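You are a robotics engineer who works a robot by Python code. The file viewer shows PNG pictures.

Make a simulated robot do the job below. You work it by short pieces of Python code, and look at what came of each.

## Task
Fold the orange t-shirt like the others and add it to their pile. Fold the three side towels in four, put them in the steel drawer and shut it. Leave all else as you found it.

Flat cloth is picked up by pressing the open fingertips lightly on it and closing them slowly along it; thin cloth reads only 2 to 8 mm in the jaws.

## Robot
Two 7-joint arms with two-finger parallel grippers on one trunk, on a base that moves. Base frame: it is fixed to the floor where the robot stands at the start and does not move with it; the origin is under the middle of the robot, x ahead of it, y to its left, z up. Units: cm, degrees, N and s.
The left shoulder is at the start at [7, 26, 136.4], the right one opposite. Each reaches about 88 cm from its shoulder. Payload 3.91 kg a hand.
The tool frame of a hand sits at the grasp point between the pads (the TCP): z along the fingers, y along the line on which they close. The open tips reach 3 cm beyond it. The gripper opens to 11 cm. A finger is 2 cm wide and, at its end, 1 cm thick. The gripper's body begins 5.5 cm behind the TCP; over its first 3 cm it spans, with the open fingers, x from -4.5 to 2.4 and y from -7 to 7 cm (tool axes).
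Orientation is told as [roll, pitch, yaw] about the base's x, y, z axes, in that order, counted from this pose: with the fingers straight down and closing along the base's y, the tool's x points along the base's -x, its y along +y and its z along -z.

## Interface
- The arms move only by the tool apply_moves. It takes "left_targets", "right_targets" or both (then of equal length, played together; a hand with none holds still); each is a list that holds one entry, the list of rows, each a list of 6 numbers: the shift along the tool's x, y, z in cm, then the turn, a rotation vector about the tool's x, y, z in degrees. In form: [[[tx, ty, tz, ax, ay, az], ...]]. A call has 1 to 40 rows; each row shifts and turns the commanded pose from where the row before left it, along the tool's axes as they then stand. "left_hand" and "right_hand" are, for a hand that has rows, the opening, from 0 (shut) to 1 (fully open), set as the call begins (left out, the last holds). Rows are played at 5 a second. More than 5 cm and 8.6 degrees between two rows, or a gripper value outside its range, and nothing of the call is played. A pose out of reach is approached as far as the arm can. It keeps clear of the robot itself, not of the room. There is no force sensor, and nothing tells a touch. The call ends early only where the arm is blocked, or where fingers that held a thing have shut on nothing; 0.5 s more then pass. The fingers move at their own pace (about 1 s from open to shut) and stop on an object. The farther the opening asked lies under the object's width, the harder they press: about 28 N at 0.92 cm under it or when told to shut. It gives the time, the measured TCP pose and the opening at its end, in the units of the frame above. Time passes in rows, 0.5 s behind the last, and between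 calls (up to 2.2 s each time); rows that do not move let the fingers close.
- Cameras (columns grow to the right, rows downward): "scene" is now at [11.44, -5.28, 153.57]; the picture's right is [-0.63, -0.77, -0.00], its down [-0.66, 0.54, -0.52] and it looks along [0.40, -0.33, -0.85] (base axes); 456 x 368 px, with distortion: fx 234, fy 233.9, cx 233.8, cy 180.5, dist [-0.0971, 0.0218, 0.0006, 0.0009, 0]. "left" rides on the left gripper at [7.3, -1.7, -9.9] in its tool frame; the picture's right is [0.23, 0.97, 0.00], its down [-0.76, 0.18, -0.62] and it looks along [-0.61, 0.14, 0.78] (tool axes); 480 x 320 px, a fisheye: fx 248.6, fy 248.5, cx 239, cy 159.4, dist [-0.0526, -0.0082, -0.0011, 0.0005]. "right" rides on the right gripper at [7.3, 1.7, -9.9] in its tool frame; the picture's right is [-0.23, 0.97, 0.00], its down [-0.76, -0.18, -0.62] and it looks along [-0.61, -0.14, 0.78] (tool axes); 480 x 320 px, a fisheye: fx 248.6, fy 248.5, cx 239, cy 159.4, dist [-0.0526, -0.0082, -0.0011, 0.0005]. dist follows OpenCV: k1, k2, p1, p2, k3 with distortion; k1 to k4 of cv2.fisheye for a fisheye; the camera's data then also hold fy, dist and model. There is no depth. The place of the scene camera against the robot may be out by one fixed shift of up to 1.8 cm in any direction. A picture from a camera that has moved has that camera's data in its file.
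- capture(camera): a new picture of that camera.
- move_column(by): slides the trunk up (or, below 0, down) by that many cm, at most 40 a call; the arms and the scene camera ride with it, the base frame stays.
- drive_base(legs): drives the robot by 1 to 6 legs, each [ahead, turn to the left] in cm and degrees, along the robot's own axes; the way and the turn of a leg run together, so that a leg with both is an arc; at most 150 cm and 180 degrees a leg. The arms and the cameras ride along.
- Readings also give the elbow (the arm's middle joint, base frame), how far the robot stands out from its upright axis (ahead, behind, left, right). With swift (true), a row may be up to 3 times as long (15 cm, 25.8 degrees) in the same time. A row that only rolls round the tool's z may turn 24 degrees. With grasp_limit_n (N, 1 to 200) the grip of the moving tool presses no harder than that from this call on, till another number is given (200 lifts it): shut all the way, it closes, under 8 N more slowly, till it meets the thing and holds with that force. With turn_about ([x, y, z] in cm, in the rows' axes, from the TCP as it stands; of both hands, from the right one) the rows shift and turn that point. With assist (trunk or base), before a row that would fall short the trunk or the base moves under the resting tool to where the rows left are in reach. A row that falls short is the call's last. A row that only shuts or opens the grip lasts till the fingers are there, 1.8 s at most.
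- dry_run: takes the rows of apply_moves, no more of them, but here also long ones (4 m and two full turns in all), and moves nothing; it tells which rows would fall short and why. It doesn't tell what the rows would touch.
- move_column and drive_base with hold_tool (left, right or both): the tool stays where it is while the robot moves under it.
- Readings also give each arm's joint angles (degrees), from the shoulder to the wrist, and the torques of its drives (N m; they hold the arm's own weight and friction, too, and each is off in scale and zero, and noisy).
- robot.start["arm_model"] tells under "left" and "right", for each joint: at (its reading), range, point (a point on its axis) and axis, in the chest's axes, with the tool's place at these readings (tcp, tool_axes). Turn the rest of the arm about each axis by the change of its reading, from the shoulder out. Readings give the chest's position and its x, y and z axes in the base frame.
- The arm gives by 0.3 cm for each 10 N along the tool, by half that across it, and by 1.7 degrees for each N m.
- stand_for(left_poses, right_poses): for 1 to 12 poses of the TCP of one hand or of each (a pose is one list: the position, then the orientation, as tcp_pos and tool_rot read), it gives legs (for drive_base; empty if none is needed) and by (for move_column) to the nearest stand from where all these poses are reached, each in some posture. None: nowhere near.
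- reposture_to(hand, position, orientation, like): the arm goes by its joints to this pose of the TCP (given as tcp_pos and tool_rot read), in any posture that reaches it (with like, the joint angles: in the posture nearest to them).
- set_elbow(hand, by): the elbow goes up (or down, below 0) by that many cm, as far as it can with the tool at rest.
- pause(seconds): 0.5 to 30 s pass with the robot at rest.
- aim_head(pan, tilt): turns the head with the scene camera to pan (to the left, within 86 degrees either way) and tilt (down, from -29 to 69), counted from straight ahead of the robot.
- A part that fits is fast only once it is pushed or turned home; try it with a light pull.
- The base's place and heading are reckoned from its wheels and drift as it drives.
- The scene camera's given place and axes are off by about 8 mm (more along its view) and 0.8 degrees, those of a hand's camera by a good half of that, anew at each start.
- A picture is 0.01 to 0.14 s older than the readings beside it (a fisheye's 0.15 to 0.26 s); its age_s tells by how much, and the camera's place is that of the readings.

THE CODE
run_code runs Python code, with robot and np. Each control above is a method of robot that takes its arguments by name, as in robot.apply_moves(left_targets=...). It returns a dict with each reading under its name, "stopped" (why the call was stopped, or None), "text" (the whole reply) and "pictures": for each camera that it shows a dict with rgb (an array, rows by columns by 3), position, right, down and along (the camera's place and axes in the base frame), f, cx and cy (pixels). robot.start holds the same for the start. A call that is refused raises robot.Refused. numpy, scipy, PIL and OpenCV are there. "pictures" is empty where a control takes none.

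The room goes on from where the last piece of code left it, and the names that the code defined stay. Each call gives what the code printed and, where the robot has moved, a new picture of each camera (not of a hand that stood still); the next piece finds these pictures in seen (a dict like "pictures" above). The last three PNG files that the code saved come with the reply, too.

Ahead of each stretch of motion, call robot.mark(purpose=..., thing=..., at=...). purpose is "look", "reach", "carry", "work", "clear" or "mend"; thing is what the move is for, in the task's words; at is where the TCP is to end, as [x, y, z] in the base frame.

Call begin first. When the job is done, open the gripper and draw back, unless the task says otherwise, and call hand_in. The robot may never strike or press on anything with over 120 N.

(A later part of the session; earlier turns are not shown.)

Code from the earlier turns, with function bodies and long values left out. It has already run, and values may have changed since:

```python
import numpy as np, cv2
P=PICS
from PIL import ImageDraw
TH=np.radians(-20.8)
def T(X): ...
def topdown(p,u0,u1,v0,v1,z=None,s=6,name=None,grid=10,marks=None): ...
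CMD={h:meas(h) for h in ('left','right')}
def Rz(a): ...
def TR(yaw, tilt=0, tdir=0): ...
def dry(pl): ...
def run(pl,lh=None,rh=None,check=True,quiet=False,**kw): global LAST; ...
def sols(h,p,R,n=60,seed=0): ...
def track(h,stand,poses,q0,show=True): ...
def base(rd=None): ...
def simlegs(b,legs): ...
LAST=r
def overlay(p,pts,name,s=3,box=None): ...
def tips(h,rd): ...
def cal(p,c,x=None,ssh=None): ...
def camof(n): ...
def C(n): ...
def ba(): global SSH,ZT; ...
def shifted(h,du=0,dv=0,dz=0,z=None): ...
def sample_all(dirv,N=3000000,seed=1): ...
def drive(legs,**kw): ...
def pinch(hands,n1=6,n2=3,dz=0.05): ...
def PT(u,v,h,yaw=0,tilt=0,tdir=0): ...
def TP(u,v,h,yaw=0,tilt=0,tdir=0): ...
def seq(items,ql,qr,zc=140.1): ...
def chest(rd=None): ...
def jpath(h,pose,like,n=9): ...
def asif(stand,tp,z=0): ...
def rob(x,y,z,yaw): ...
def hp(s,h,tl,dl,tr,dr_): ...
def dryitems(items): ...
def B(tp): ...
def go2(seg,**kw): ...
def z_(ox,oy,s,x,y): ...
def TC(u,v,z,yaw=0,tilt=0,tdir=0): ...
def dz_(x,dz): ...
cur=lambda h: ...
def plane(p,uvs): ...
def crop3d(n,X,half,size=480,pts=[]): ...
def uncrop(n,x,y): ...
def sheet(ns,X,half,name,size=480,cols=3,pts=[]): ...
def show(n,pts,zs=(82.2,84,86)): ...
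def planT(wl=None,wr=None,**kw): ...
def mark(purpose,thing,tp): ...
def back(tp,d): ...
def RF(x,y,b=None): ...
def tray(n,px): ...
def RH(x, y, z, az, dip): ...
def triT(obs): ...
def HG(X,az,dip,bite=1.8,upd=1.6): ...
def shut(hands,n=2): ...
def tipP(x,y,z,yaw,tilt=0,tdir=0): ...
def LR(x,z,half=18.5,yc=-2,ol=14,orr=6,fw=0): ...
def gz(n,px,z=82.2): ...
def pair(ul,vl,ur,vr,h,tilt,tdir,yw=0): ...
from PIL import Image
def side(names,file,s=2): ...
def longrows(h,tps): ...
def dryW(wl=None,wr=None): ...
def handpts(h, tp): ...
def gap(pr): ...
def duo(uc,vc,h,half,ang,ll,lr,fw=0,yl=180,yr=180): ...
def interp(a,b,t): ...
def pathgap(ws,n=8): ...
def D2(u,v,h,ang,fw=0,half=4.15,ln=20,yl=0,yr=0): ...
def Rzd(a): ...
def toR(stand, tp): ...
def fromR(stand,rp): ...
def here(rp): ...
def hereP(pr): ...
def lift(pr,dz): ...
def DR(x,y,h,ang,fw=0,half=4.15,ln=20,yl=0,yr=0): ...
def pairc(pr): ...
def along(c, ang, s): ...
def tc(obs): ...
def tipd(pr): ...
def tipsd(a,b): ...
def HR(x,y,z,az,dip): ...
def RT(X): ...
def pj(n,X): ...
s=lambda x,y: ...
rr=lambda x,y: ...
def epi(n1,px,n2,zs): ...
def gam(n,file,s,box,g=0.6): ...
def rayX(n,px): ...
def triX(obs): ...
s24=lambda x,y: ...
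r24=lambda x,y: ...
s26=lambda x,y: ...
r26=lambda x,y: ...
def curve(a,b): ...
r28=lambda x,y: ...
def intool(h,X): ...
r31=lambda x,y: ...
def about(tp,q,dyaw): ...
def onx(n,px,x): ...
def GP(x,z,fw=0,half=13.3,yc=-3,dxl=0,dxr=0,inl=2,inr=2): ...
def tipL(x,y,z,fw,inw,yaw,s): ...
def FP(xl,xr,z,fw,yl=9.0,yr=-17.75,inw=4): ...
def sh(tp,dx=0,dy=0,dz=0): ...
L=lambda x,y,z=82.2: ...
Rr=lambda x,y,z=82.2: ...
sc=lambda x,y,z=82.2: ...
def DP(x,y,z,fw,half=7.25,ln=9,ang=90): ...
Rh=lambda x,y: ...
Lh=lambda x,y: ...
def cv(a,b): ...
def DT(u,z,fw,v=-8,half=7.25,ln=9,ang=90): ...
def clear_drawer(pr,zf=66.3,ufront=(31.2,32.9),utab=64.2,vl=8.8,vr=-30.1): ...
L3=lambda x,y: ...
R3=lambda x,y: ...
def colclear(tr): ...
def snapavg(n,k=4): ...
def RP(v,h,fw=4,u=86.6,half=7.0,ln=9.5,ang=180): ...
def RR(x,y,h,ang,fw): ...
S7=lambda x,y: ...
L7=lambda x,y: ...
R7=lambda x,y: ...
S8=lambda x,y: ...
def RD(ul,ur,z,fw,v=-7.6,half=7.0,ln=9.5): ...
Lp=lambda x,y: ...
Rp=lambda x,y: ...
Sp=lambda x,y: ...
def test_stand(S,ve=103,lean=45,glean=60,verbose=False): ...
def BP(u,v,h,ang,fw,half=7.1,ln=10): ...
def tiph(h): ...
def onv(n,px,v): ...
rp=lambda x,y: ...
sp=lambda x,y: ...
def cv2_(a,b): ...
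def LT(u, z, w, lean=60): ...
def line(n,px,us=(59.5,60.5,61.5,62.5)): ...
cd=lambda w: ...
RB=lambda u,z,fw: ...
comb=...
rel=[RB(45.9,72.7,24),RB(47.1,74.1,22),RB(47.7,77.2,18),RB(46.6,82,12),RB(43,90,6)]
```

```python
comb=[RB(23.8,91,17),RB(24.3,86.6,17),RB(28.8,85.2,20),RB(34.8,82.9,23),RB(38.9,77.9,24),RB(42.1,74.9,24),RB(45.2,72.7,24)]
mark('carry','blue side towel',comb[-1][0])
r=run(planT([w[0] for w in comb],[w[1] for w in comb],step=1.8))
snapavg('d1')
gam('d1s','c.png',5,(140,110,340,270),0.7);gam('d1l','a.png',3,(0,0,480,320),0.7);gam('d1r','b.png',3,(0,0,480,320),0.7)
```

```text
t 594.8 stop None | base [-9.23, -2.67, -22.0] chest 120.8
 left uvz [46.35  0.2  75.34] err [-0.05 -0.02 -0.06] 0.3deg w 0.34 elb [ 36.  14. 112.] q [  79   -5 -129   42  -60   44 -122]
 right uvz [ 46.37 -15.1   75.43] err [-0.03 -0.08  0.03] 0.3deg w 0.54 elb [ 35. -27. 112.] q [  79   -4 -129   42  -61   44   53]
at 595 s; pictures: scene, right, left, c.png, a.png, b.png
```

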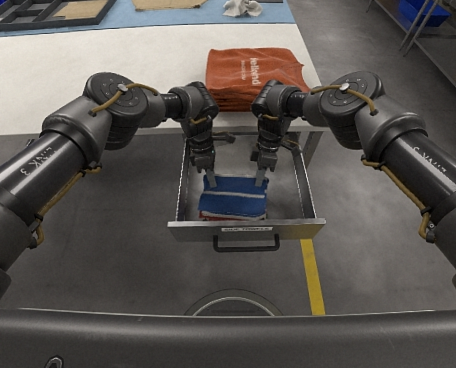

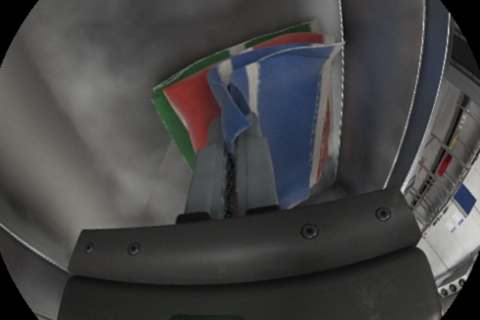

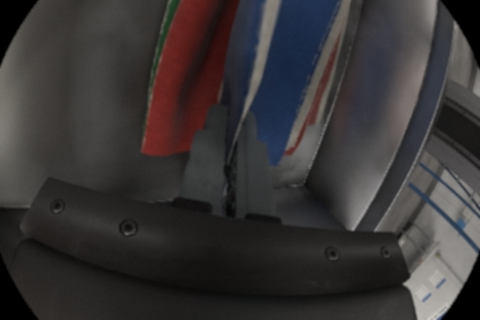

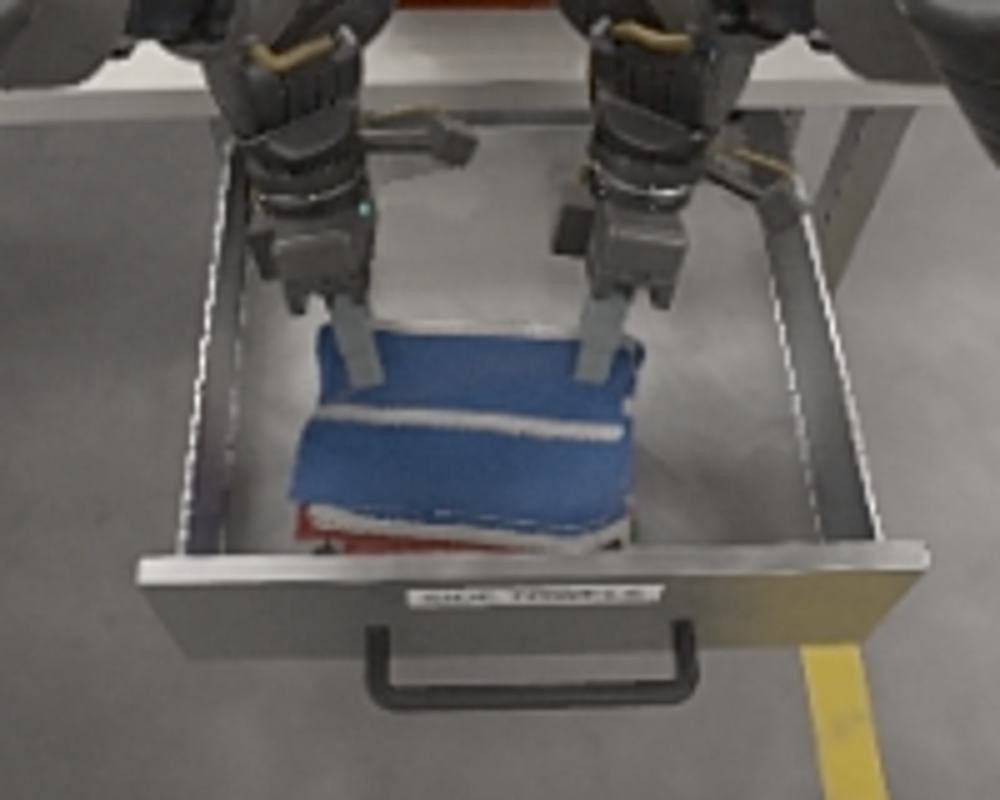

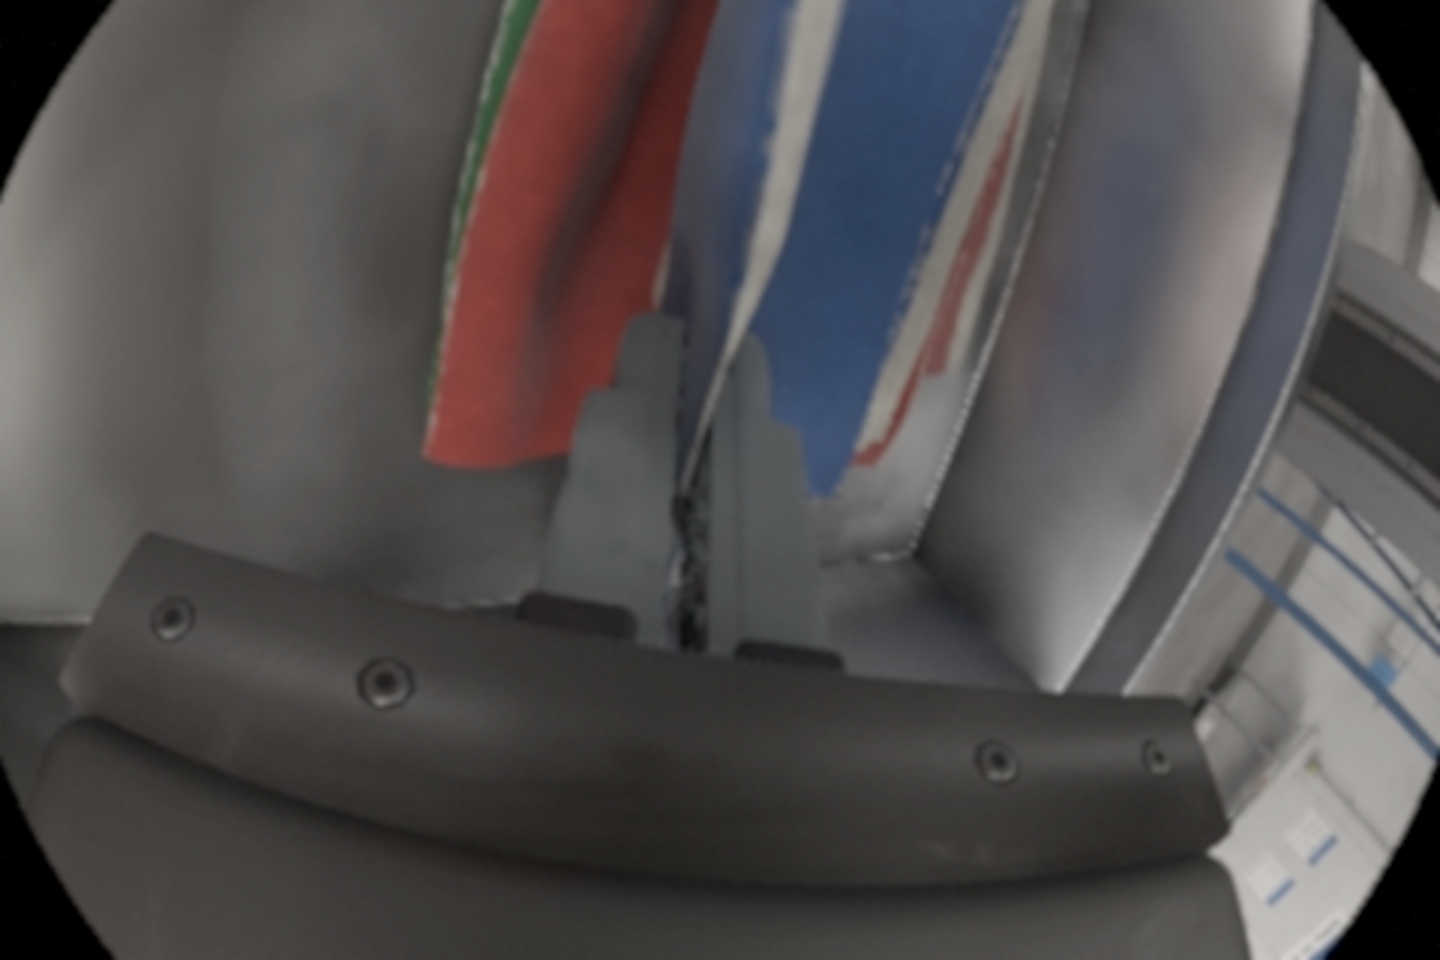

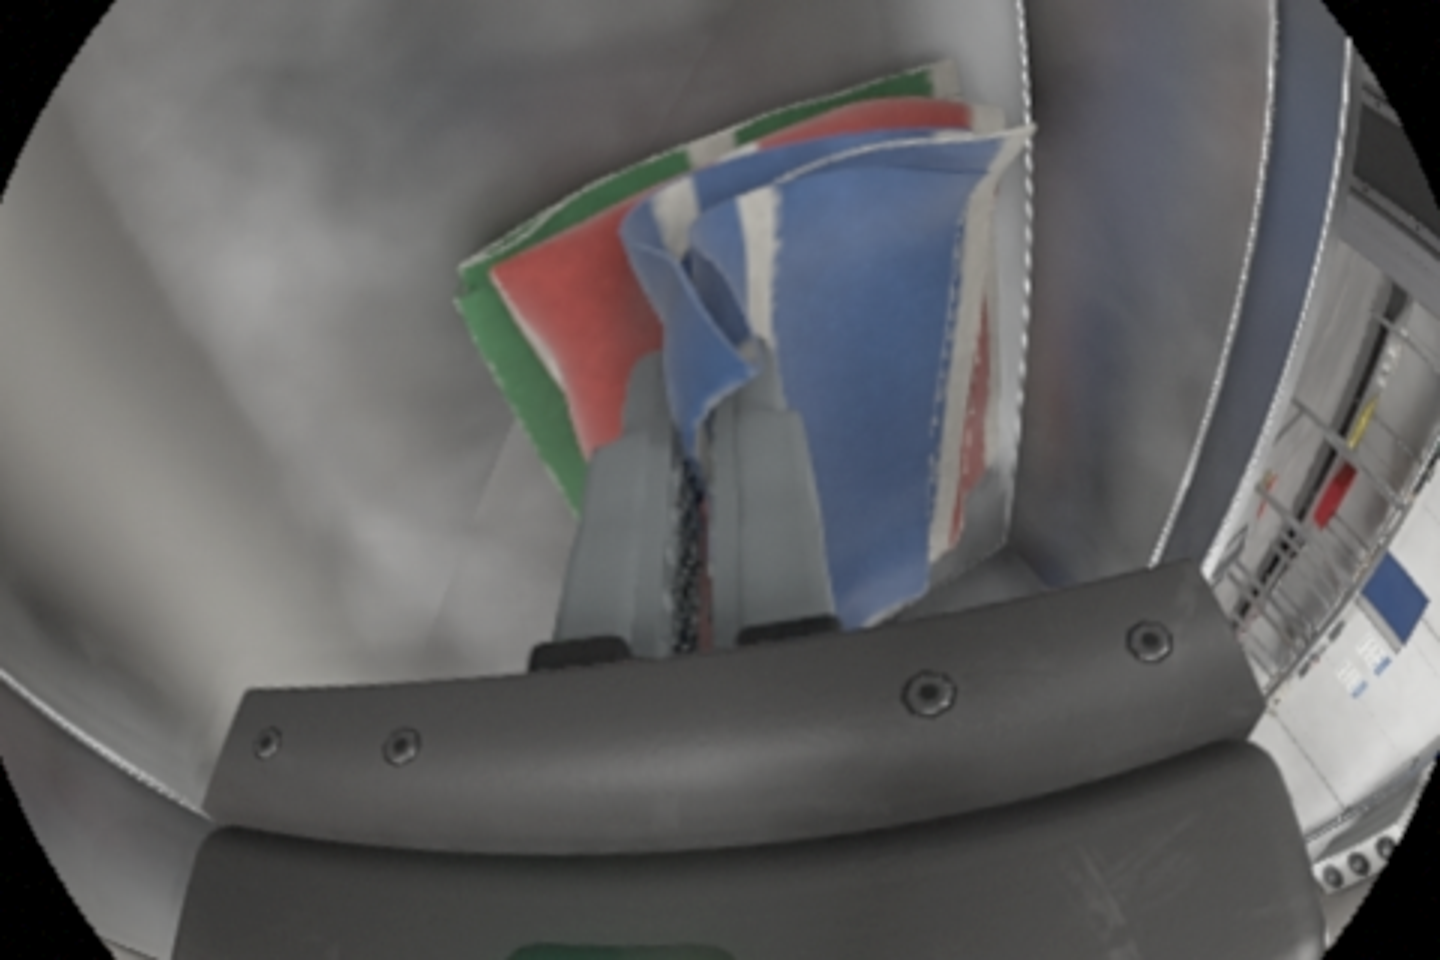

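```python
print('top layer L corner',triT([('d1s',(291/5+140,498/5+110)),('d1l',(832/3,497/3))]))
print('R corner',triT([('d1s',(628/5+140,520/5+110)),('d1r',(1033/3,128/3))]))
print([gz('d1r',np.array(p)/3,70.5).round(1) for p in [(965,215),(945,400),(925,590),(995,215),(975,400)]])
print([gz('d1l',np.array(p)/3,70.5).round(1) for p in [(1020,5),(900,320),(835,495)]])
topdown(C('d1s'),26,56,-25,12,z=70.5,s=22,name='a.png',grid=5)
topdown(C('d1r'),26,56,-25,12,z=70.5,s=22,name='b.png',grid=5)
```

```text
top layer L corner (array([37.88,  4.65, 69.66]), array([0.24, 0.24]))
R corner (array([ 35.04, -16.54,  71.59]), array([0.08, 0.08]))
[array([ 36.6, -14. ,  70.5]), array([37.5, -7.7, 70.5]), array([38.4,  2.7, 70.5]), array([ 35.5, -13.6,  70.5]), array([36.2, -7. , 70.5])]
[array([ 37.2, -10.3,  70.5]), array([38.3, -1. , 70.5]), array([38.6,  4.3, 70.5])]
at 595 s; pictures: a.png, b.png
```

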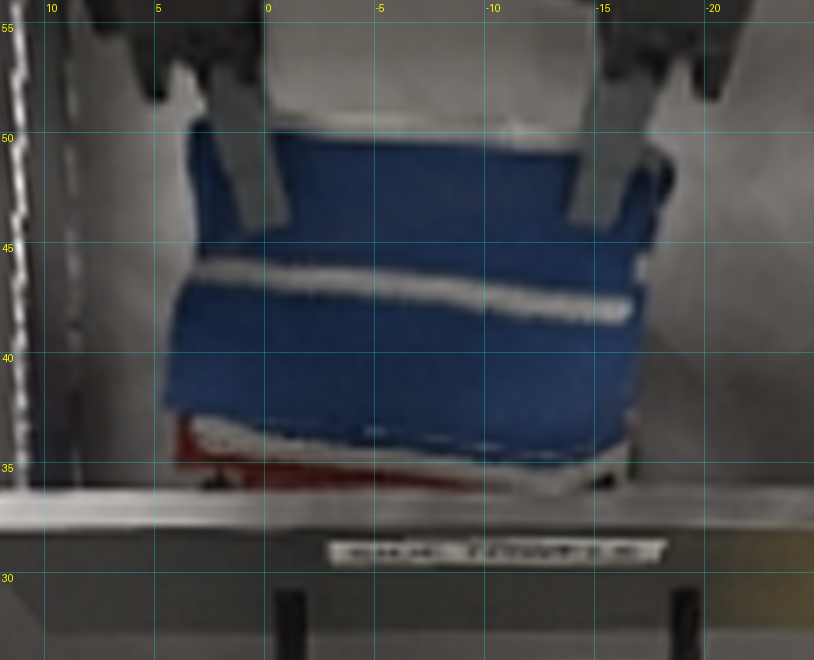

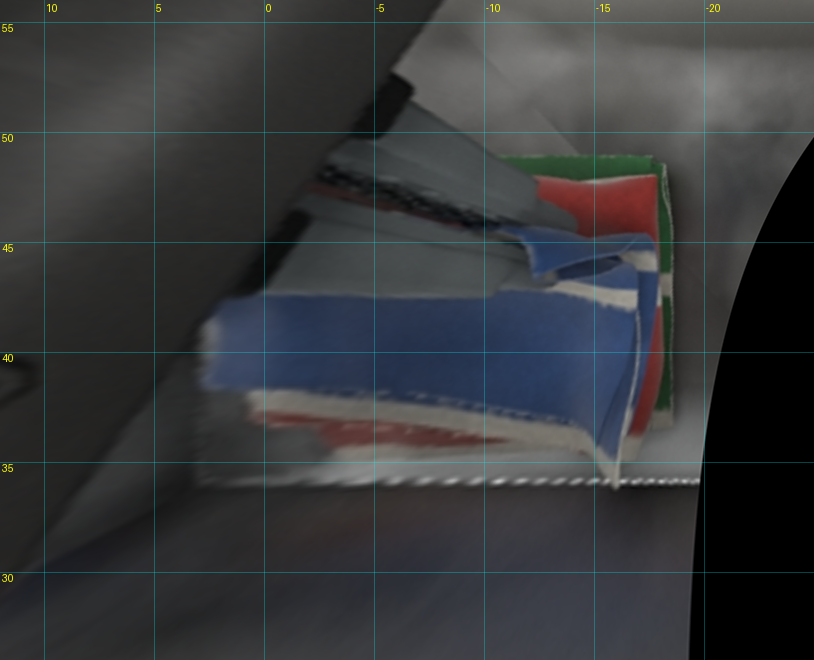

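```python
rel=[RB(45.8,72.6,24),RB(47.2,73.9,22),RB(47.9,77.2,18),RB(46.6,82,12),RB(43,90,4)]
mark('clear','blue side towel',rel[-1][0])
pl=planT([w[0] for w in rel],[w[1] for w in rel],step=1.7)
a0={h:[CMD[h]] for h in pl}
pl={h:[CMD[h]]+pl[h] for h in pl}
r=run(pl,lh=3.6,rh=3.6)
snapavg('d2')
gam('d2s','c.png',5,(140,110,340,270),0.7);gam('d2l','a.png',3,(0,0,480,320),0.7);gam('d2r','b.png',3,(0,0,480,320),0.7)
```

```text
t 598.7 stop None | base [-9.23, -2.67, -22.0] chest 120.8
 left uvz [43.14  0.27 92.97] err [-0.07  0.04  0.02] 0.2deg w 3.54 elb [ 37.  27. 125.] q [  98   15 -107   97  -65   11  -95]
 right uvz [ 43.17 -15.07  92.93] err [-0.04 -0.05 -0.02] 0.2deg w 3.64 elb [ 36. -41. 125.] q [  98   17 -108   98  -65   12   81]
at 599 s; pictures: scene, right, left, c.png, a.png, b.png
```

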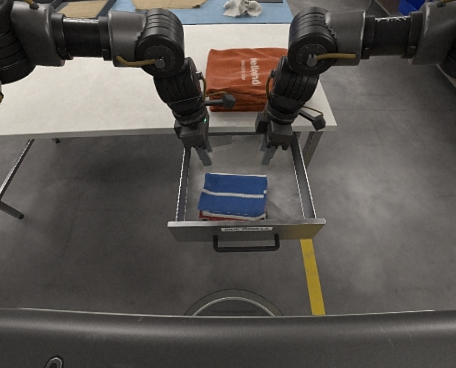

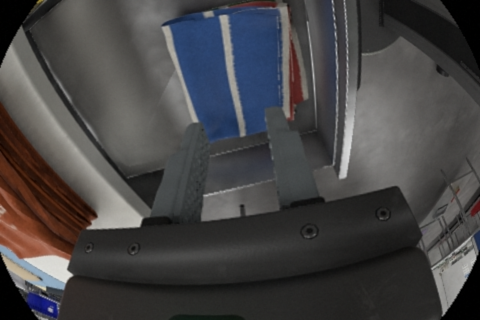

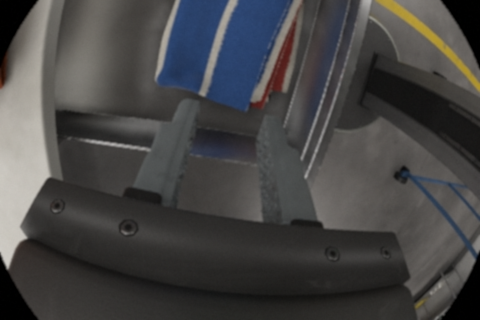

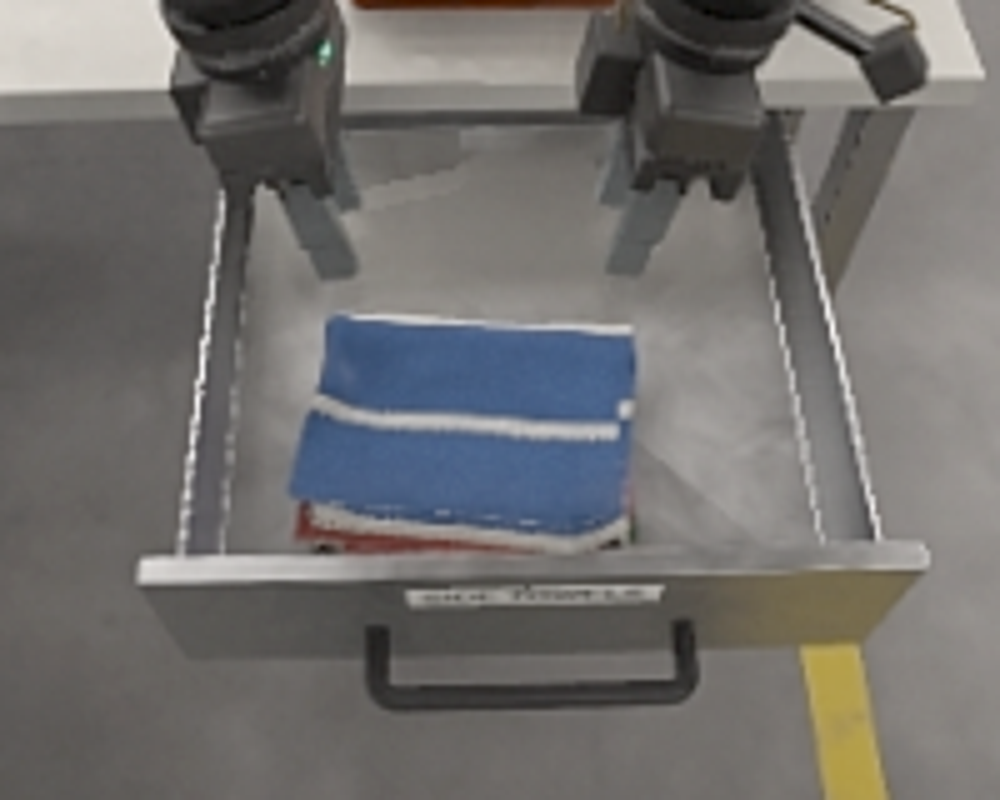

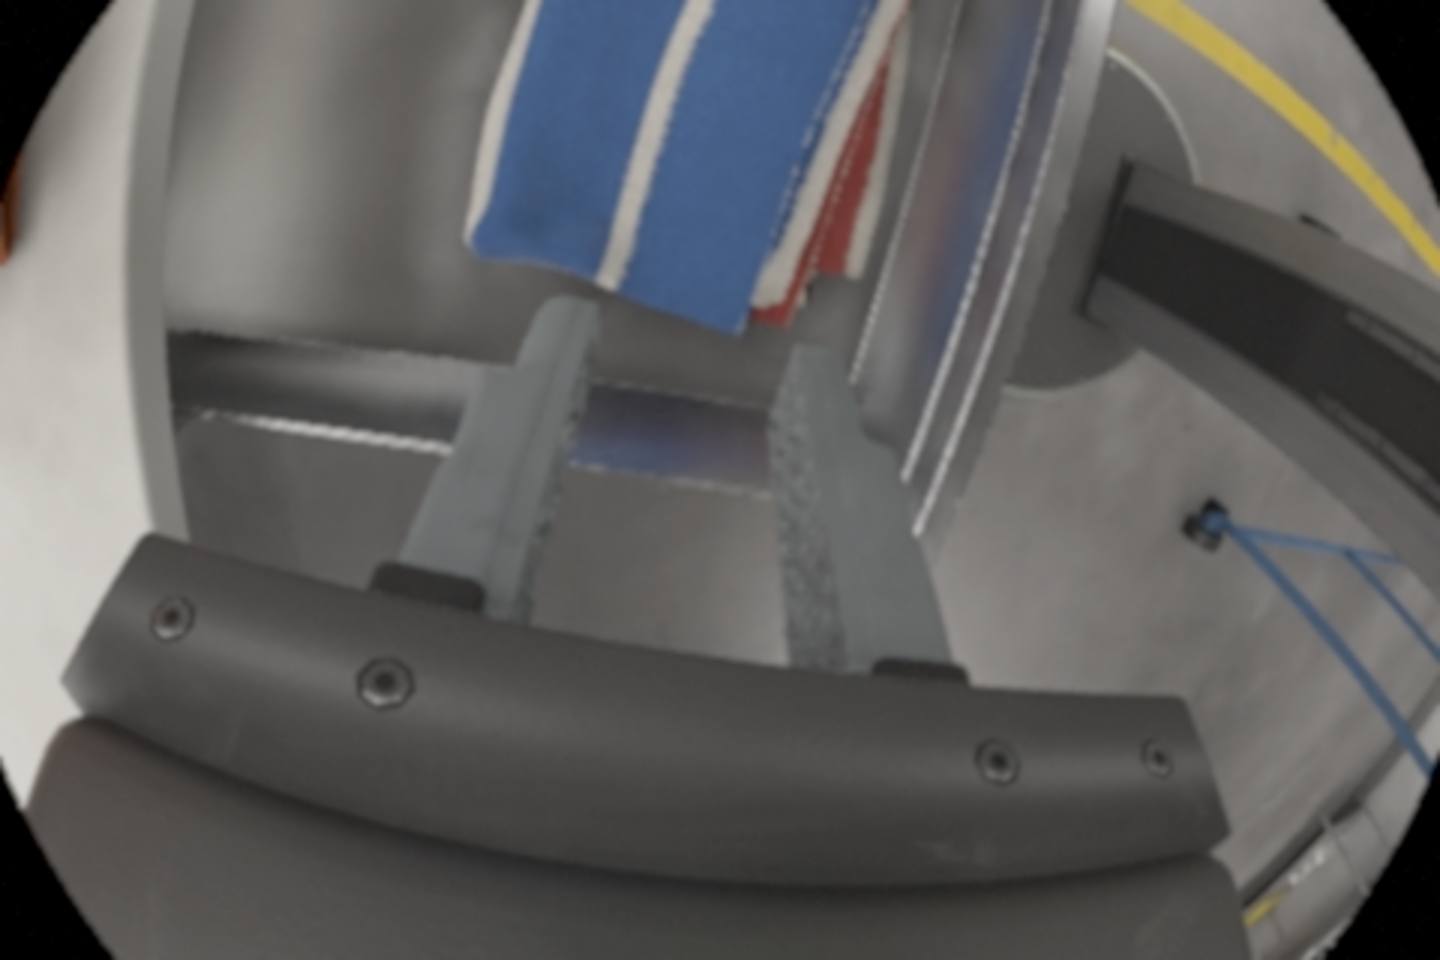

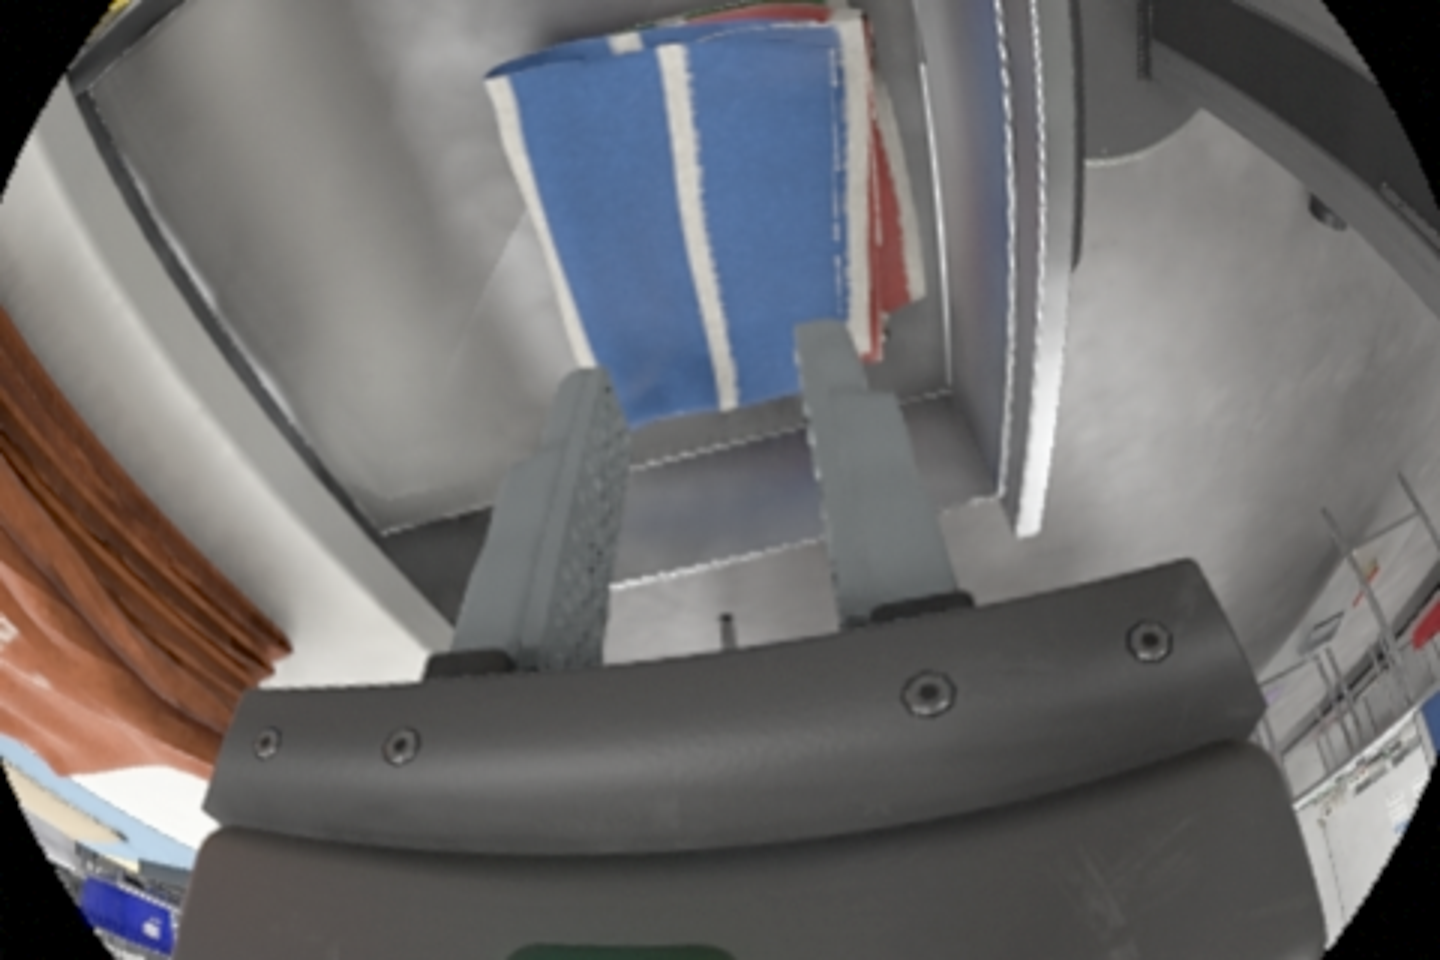

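```python
S=lambda x,y:(x/5+140,y/5+110)
print('far right',triT([('d2s',S(634,328)),('d2r',(487/3,76/3))]))
print('far left',triT([('d2s',S(330,316)),('d2l',(468/3,240/3))]))
print('near left',triT([('d2s',S(290,497)),('d2l',(740/3,333/3))]))
print('near right',triT([('d2s',S(628,520)),('d2r',(862/3,12/3))]))
print('handle bar', [gz('d2s',S(*p),70.6).round(1) for p in [(400,697),(530,694),(670,690)]], [gz('d0r',np.array(p)/2-[480,0],70.6).round(1) for p in [(1322,55),(1380,205)]],[gz('d0l',np.array(p)/2,70.6).round(1) for p in [(385,10),(368,105)]])
print('bar tri',triT([('d0l',(363/2,122/2)),('d0r',((1384-960)/2,212/2))]))
print(cur('left'),cur('right'))
print(LAST['text'])
```

```text
far right (array([ 49.47, -18.09,  71.09]), array([0.12, 0.12]))
far left (array([50.94,  2.46, 70.69]), array([0.01, 0.01]))
near left (array([37.8 ,  4.69, 69.88]), array([0.24, 0.24]))
near right (array([ 34.57, -16.62,  72.34]), array([0.31, 0.31]))
handle bar [array([24.7, -2.7, 70.6]), array([ 24.8, -10.1,  70.6]), array([ 24.9, -18.2,  70.6])] [array([ 24.5, -17.1,  70.6]), array([24.6, -2.1, 70.6])] [array([ 24.7, -10.9,  70.6]), array([24.5, -3.1, 70.6])]
bar tri (array([24.62, -1.73, 71.35]), array([0.1, 0.1]))
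(array([43.21,  0.22, 92.95]), array([[ 0.01, -1.  , -0.07],
       [-0.98,  0.  , -0.17],
       [ 0.17,  0.07, -0.98]])) (array([ 43.21, -15.02,  92.95]), array([[-0.01, -1.  , -0.07],
       [-0.98,  0.  ,  0.17],
       [-0.17,  0.07, -0.98]]))
time: 598.7
left_tcp_pos: [40.42, -15.07, 92.97]
left_tool_rot: [3.9, 10.1, 69.9]
left_width: 3.54
left_joint angles: [98.1, 15.0, -106.9, 97.3, -64.6, 10.8, -95.3]
left_joint torques: [24.09, 0.6, 8.26, -1.26, 0.24, 0.18, -0.02]
left_elbow: [44.0, 11.7, 125.1]
right_tcp_pos: [35.0, -29.42, 92.93]
right_tool_rot: [4.0, -9.9, 68.3]
right_width: 3.64
right_joint angles: [98.4, 17.0, -107.6, 97.6, -64.7, 11.6, 81.2]
right_joint torques: [25.44, 0.02, 10.32, -1.76, 0.32, 0.17, -0.12]
right_elbow: [18.8, -50.6, 125.3]
left joints allow a turn about the tool's z of: [80.0, -270.0]
right joints allow a turn about the tool's z of: [90.0, -260.0]
trunk travel left (down, up): [-71.8, 22.2]
robot x, y, heading: [-9.23, -2.67, -22.0]
stands out: [57.0, 28.0, 40.0, 41.0]
chest position: [-9.15, -2.59, 120.8]
chest axes: [[0.9287, -0.3709, 0.0001], [0.3709, 0.9287, 0.0001], [-0.0002, 0.0, 1.0]]
head pan, tilt: [0.0, 58.1]
at 599 s; pictures: none, as the robot has not moved
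```

```python
bar=np.array([24.65,-10.1,71.0])
def HP(du,tilt,off=1.2,yaw=90,side=0):
    R=TR(yaw,np.hypot(tilt,side),np.degrees(np.arctan2(side,tilt)))
    return (bar+np.array([du,0,0])-off*R[:,2],R)
lrest=[TP(38,6,12,90,8,-90),TP(31,17,14,90,5,-90)]
for tilt in (30,38,45,52,58):
    wr=[TP(33,-13.5,9,90,tilt*0.4,10),back(HP(0,tilt),11),back(HP(0,tilt),5),HP(0,tilt)]
    wl=[lrest[0],lrest[1],lrest[1],lrest[1]]
    t1=dry(planT(wl,wr))
    t2=dry(planT(wl+[lrest[1]],wr+[HP(34,max(tilt,45))],step=4.5))
    print(tilt,t1[:330],'|',t2[:330])
```

```text
30 right hand would fall short: row 7, 8 (row 7: joint 2, 4, 5 at its end (1 is at the shoulder); short by 3.4 cm and 3.0 degrees; another posture of the arm reaches the last pose; with assist the robot looks for a place from which the rows are in reach) | right hand would fall short: row 6, 7, 8 (row 6: joint 2, 4, 5 at its end (1 is at the shoulder); short by 0.4 cm and 1.0 degrees; another posture of the arm reaches the last pose; with assist the robot looks for a place from which the rows are in reach)
38 right hand would fall short: row 6, 7, 8, 9 (row 6: joint 2, 4, 5 at its end (1 is at the shoulder); short by 2.4 cm and 2.0 degrees; another posture of the arm reaches the last pose; with assist the robot looks for a place from which the rows are in reach) | right hand would fall short: row 6, 7, 8, 9 (row 6: joint 2, 4 at its end (1 is at the shoulder); short by 1.1 cm and 1.0 degrees; another posture of the arm reaches the last pose; with assist the robot looks for a place from which the rows are in reach)
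45 right hand would fall short: row 6, 7, 8, 9 (row 6: the arm would meet the robot's body; short by 2.8 cm and 3.0 degrees; another posture of the arm reaches the last pose; with assist the robot looks for a place from which the rows are in reach) | right hand would fall short: row 6, 7, 8, 9, 10 (row 6: the arm would meet the robot's body; short by 1.2 cm and 1.0 degrees; another posture of the arm reaches the last pose; with assist the robot looks for a place from which the rows are in reach)
52 right hand would fall short: row 6, 7, 8, 9, 10 (row 6: joint 2, 4 at its end (1 is at the shoulder); short by 2.0 cm and 3.0 degrees; another posture of the arm reaches the last pose; with assist the robot looks for a place from which the rows are in reach) | right hand would fall short: row 6, 7, 8, 9, 10, 22 (row 6: joint 2, 4 at its end (1 is at the shoulder); short by 1.8 cm and 2.0 degrees; another posture of the arm reaches the last pose; with assist the robot looks for a place from which the rows are in reach)
58 right hand would fall short: row 6, 7, 8, 9, 10, 11 (row 6: joint 4 at its end (1 is at the shoulder); short by 2.7 cm and 4.0 degrees; another posture of the arm reaches the last pose; with assist the robot looks for a place from which the rows are in reach) | right hand would fall short: row 7, 8, 9, 10, 11, 24 (row 7: joint 2, 4 at its end (1 is at the shoulder); short by 4.1 cm and 5.0 degrees; another posture of the arm reaches the last pose; with assist the robot looks for a place from which the rows are in reach)
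at 599 s; pictures: scene
```

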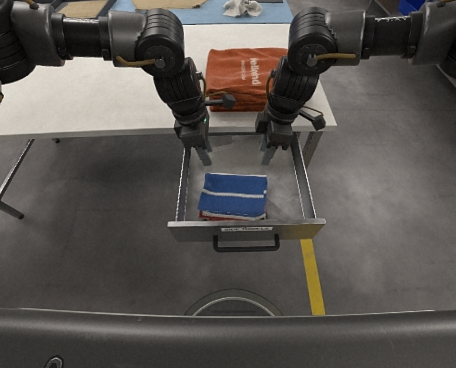

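```python
def tst(tilt,tend,side=0,off=1.8):
    g=HP(0,tilt,off,side=side)
    wr=[TP(33,-13.5,7,90,tilt*0.5,20),(back(g,3)[0]+[0.5,0,7],g[1]),back(g,3.5),g]
    wl=[lrest[0],lrest[1],lrest[1],lrest[1]]
    t1=dry(planT(wl,wr))
    t2=dry(planT(wl+[lrest[1]]*2,wr+[HP(17,(tilt+tend)/2,off,side=side),HP(34.5,tend,off,side=side)],step=4.5))
    print(tilt,tend,side,t1[:130],'|',t2[:160])
for tilt,tend in ((15,42),(20,42),(25,42),(30,42),(35,42),(40,40)):
    tst(tilt,tend)
```

```text
15 42 0 every row is in reach | every row is in reach
20 42 0 every row is in reach | every row is in reach
25 42 0 right hand would fall short: row 7 (row 7: joint 2, 5 at its end (1 is at the shoulder); short by 1.7 cm and 2.0 degrees; another  | right hand would fall short: row 7 (row 7: joint 2, 5 at its end (1 is at the shoulder); short by 1.3 cm and 2.0 degrees; another posture of the arm reaches the
30 42 0 right hand would fall short: row 6, 7 (row 6: joint 2, 5 at its end (1 is at the shoulder); short by 1.2 cm and 2.0 degrees; anoth | right hand would fall short: row 6, 7 (row 6: joint 2, 5 at its end (1 is at the shoulder); short by 0.5 cm and 1.0 degrees; another posture of the arm reaches 
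35 42 0 right hand would fall short: row 6, 7, 8, 9 (row 6: joint 2, 5 at its end (1 is at the shoulder); short by 0.8 cm and 1.0 degrees; | right hand would fall short: row 6, 7, 8 (row 6: joint 2, 5 at its end (1 is at the shoulder); short by 1.5 cm and 2.0 degrees; another posture of the arm reach
40 40 0 right hand would fall short: row 6, 7, 8, 9 (row 6: joint 2, 5 at its end (1 is at the shoulder); short by 1.9 cm and 3.0 degrees; | right hand would fall short: row 6, 7, 8, 9 (row 6: joint 2, 5 at its end (1 is at the shoulder); short by 2.2 cm and 3.0 degrees; another posture of the arm re
at 599 s; pictures: scene
```

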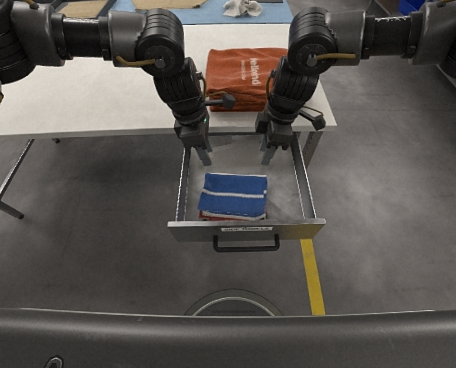

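```python
def hp2(h,tp,w):
    pts=[]
    def box(x0,x1,y0,y1,z0,z1,n=6):
        for x in np.linspace(x0,x1,3):
            for y in np.linspace(y0,y1,n):
                for z in np.linspace(z0,z1,n): pts.append((x,y,z))
    for s in (1,-1):
        box(-1,1,s*w/2,s*(w/2+1),0,3);box(-1,1,s*w/2,s*(w/2+1.8),-5.5,0)
    box(-4.7,2.6,-7,7,-12,-5.5,12)
    return np.vstack([tp[0]+np.array(pts)@tp[1].T,handpts(h,tp)[245+288:]])
def boxd(X,lo,hi):
    d=np.maximum(np.maximum(np.array(lo)-X,X-np.array(hi)),0); return float(np.linalg.norm(d,axis=1).min())
g=HP(0,21,1.9)
wr=[TP(33,-13.5,7,90,9,20),(back(g,3)[0]+[0.3,0,7.5],TR(90,18,0)),back(g,3.5),g]
wl=[lrest[0],lrest[1],lrest[1],lrest[1]]
pl=planT(wl,wr,step=3.2)
print(dry(pl),len(pl['right']))
toT=lambda x:(T(x[0]),Rz(-np.degrees(TH))@x[1])
print([round(boxd(hp2('right',toT(x),3.6),(28.7,-31.5,64),(30.2,11,78.4)),1) for x in pl['right']])
print([round(gap((toT(a),toT(b))),1) for a,b in zip(pl['left'],pl['right'])])
for du,t in ((0,21),(8,27),(17,34),(26,41),(33.5,45),(34.5,45)):
    X=hp2('right',HP(du,t,1.9),1.4)
    print(du,round(boxd(X,(28.7+du,-31.5,64),(30.2+du,11,78.4)),1),round(boxd(X,(62,-42,79),(140,141,82)),1),round(boxd(X,(68,-36,82),(98,2,91)),1))
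print(dry(planT(wl+[lrest[1]]*3,wr+[HP(17,34,1.9),HP(29,44,1.9),HP(34.5,45,1.9)],step=3.5)))
```

```text
every row is in reach 13
[14.1, 12.4, 11.1, 10.2, 9.3, 8.0, 6.4, 4.5, 2.8, 2.2, 2.3, 1.7, 1.0]
[4.5, 5.4, 6.4, 7.4, 9.2, 11.9, 13.9, 15.4, 16.4, 17.6, 18.9, 19.1, 19.0]
0 2.0 33.5 39.5
8 2.0 26.5 32.5
17 2.0 18.7 24.7
26 2.0 10.9 16.9
33.5 2.1 4.1 10.2
34.5 2.1 3.1 9.2
every row is in reach
at 599 s; pictures: scene
```

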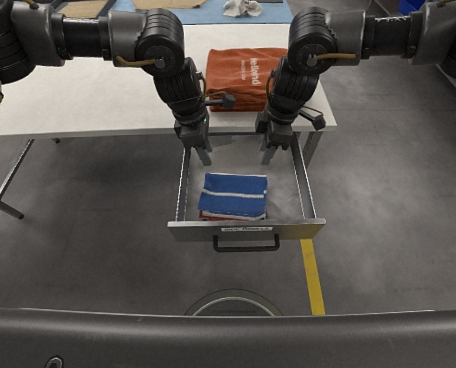

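```python
mark('reach','steel drawer handle',g)
pl=planT(wl[:3],wr[:3],step=3.0)
r=run(pl,rh=3.6)
snapavg('e0')
gam('e0s','c.png',5,(140,140,340,300),0.7)
im=Image.fromarray((255*(P['e0r']['rgb']/255.)**0.6).astype(np.uint8)).resize((1440,960),Image.BICUBIC);d=ImageDraw.Draw(im)
for v in np.arange(-18,-1,2.):
    x,y=pj('e0r',[bar[0],v,bar[2]])*3;d.ellipse([x-4,y-4,x+4,y+4],outline=(255,0,0))
    x,y=pj('e0r',[28.7,v,78.4])*3;d.ellipse([x-4,y-4,x+4,y+4],outline=(0,255,0))
im.save('a.png')
```

```text
t 601.7 stop None | base [-9.23, -2.67, -22.0] chest 120.7
 left uvz [31.01 17.29 99.  ] err [0.01 0.03 0.01] 0.2deg w 3.54 elb [ 29.  42. 131.] q [ 112   41 -110  139  -70    7  -83]
 right uvz [ 22.7  -10.11  76.03] err [-0.02 -0.01 -0.01] 0.2deg w 3.64 elb [ 33. -16. 113.] q [  81  -22 -136  122  -76  -41  149]
at 602 s; pictures: scene, right, left, c.png, a.png
```

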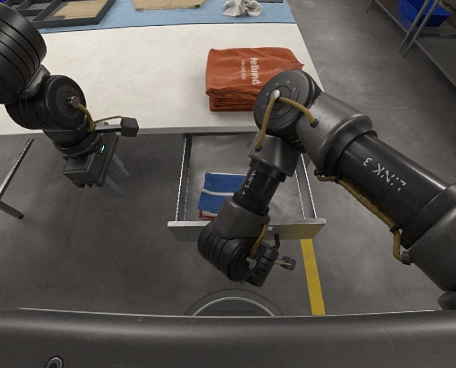

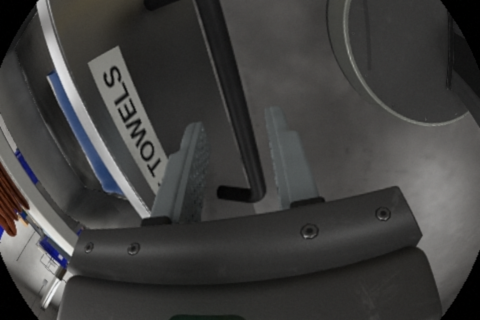

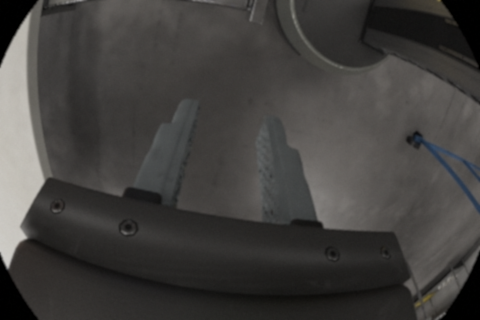

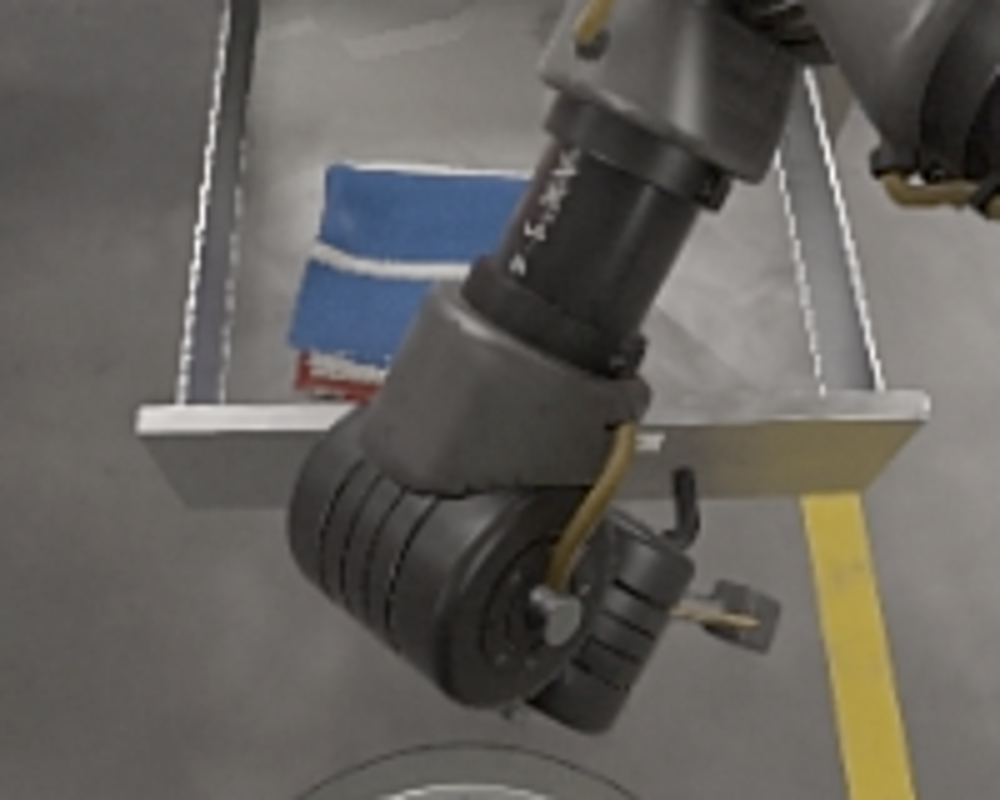

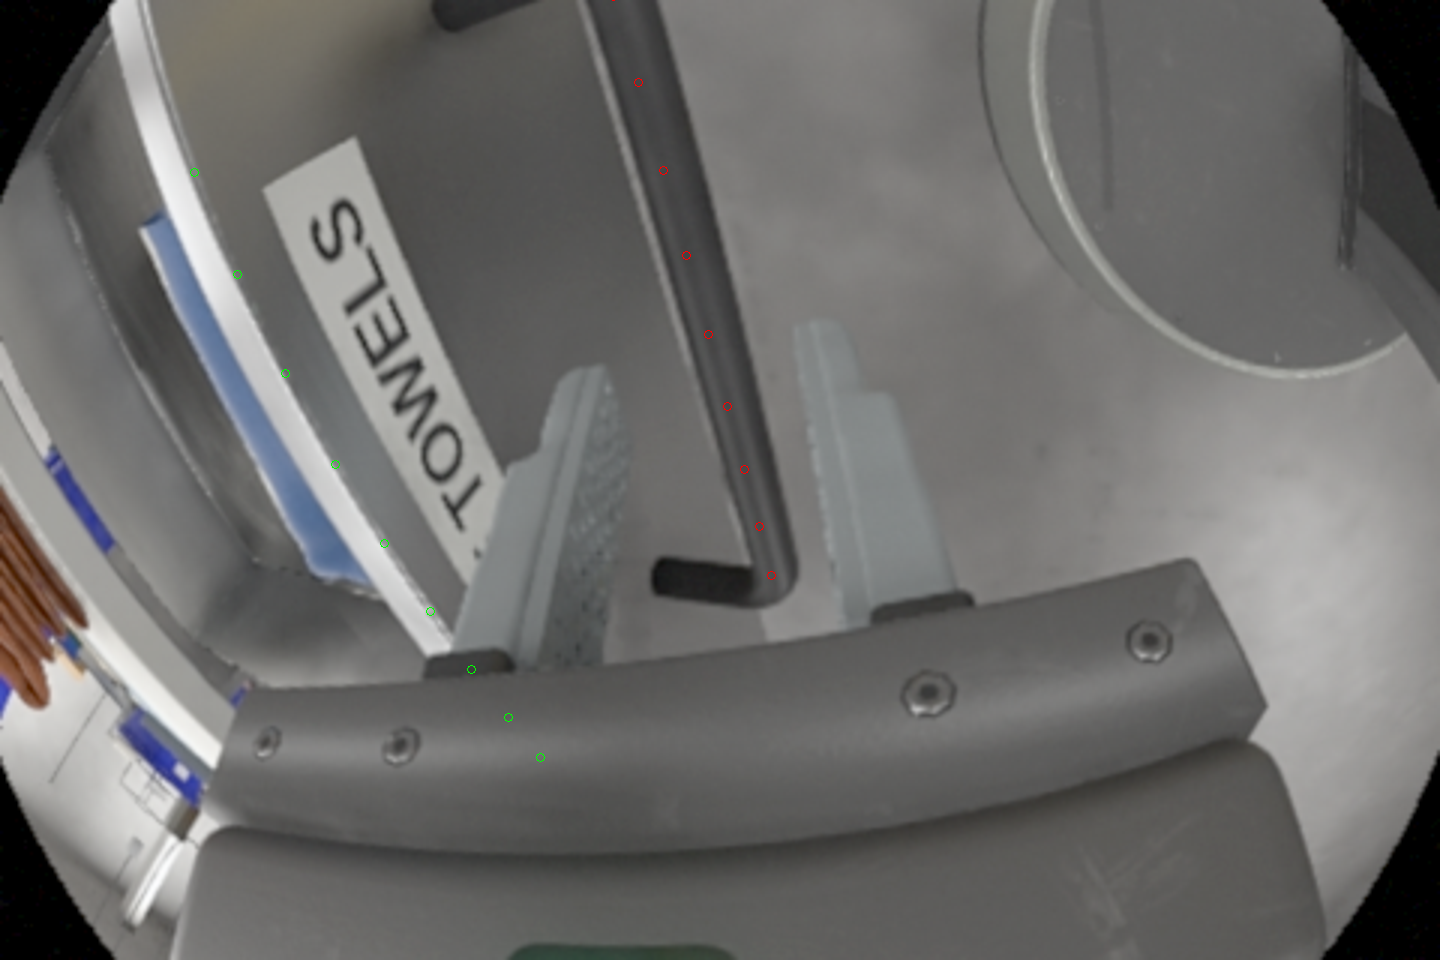

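```python
print(triT([('e0r',(773/3,586/3)),('d0l',(363/2,122/2))]),triT([('e0r',(655/3,577/3)),('d0l',(316/2,125/2)),('d0r',((1343-960)/2,229/2))]),triT([('e0r',(440/3,12/3)),('d0r',((1263-960)/2,56/2))]))
print(dry(planT(None,[g,HP(17,34,1.9),HP(29,44,1.9),HP(34.5,45,1.9)],step=2.4)))
print([k for k in P.keys()][:120])
```

```text
(array([24.66, -1.7 , 71.12]), array([0.03, 0.03])) (array([28.47, -1.39, 71.09]), array([0.19, 0.29, 0.19])) (array([ 28.6, -19.1,  71.4]), array([0.09, 0.09]))
every row is in reach
['s0', 's1', 'l0', 'r0', 'as', 'al', 'ar', 'bs', 'bl', 'br', 'cs', 'cl', 'cr', 'ds', 'dl', 'dr', 'es', 'el', 'er', 'fs', 'fl', 'fr', 'gs', 'gl', 'gr', 'hs', 'hl', 'hr', 'is', 'il', 'ir', 'js', 'jl', 'jr', 'ks', 'kl', 'kr', 'm0s', 'm0l', 'm0r', 'ms', 'ml', 'mr', 'ns', 'nl', 'nr', 'ol', 'os', 'or', 'p0s', 'p0l', 'p0r', 'ps', 'pl', 'pr', 'qs', 'ql', 'qr', 'rs', 'rl', 'rr', 'ss', 'sl', 'sr', 'ts', 'tl', 'tr', 'u0s', 'u0l', 'u0r', 'us', 'ul', 'ur', 'vs', 'vl', 'vr', 'ws', 'wl', 'wr', 'xs', 'xl', 'xr', 'ys', 'yl', 'yr', 'zs', 'zl', 'zr', 'As', 'Al', 'Ar', 'Bs', 'Bl', 'Br', 'Cs', 'Cl', 'Cr', 'Dl', 'El', 'Fl', 'Gl', 'Gs', 'Hs', 'Hl', 'Is', 'Il', 'Jl', 'Ks', 'Kl', 'Ls', 'Ll', 'Lr', 'Ms', 'Ml', 'Mr', 'M2s', 'Ns', 'Nl', 'Nr', 'Os']
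at 602 s; pictures: scene
```

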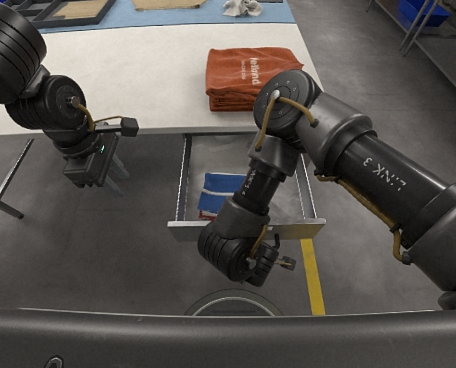

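```python
bar=np.array([24.65,-10.1,71.15]);g=HP(0,21,1.9)
r=run(planT(None,[g],step=1.4))
r=run({'right':[CMD['right']]},rh=0,check=False,grasp_limit_n=18)
print(r['right_width'])
if 1.0<r['right_width']<1.7:
    wr=[HP(17,34,1.9),HP(28,44,1.9),HP(32.5,45,1.9)]
    mark('work','steel drawer',HP(33.5,45,1.9))
    r=run(planT(None,wr,step=2.2))
snapavg('e1')
gam('e1s','c.png',5,(140,80,340,240),0.7);gam('e1r','a.png',3,(0,0,480,320),0.6);gam('e1l','b.png',3,(0,0,480,320),0.6)
```

```text
t 602.7 stop None | base [-9.23, -2.67, -22.0] chest 120.8
 left uvz [31.01 17.3  99.  ] err [0.01 0.04 0.01] 0.2deg w 3.54 elb [ 29.  42. 131.] q [ 112   41 -110  139  -70    7  -83]
 right uvz [ 23.93 -10.13  72.99] err [-0.04 -0.03  0.07] 0.2deg w 3.64 elb [ 33. -19. 110.] q [  76  -17 -136  115  -74  -44  138]
t 604.4 stop None | base [-9.23, -2.67, -22.0] chest 120.8
 left uvz [31.02 17.28 99.01] err [0.02 0.02 0.02] 0.2deg w 3.54 elb [ 29.  42. 131.] q [ 112   41 -110  139  -70    7  -83]
 right uvz [ 23.92 -10.08  72.9 ] err [-0.05  0.02 -0.02] 0.5deg w 1.39 elb [ 33. -19. 110.] q [  76  -17 -136  115  -74  -44  138]
1.39
t 608.2 stop None | base [-9.23, -2.67, -22.0] chest 120.7
 left uvz [31.05 17.29 98.98] err [ 0.05  0.03 -0.01] 0.2deg w 3.54 elb [ 29.  42. 131.] q [ 112   41 -110  139  -70    7  -83]
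 right uvz [55.71 -9.96 72.52] err [-0.1   0.14  0.03] 0.7deg w 1.39 elb [ 35. -29. 108.] q [  73   -1 -126   68  -34  -46   64]
at 608 s; pictures: scene, right, c.png, a.png, b.png
```

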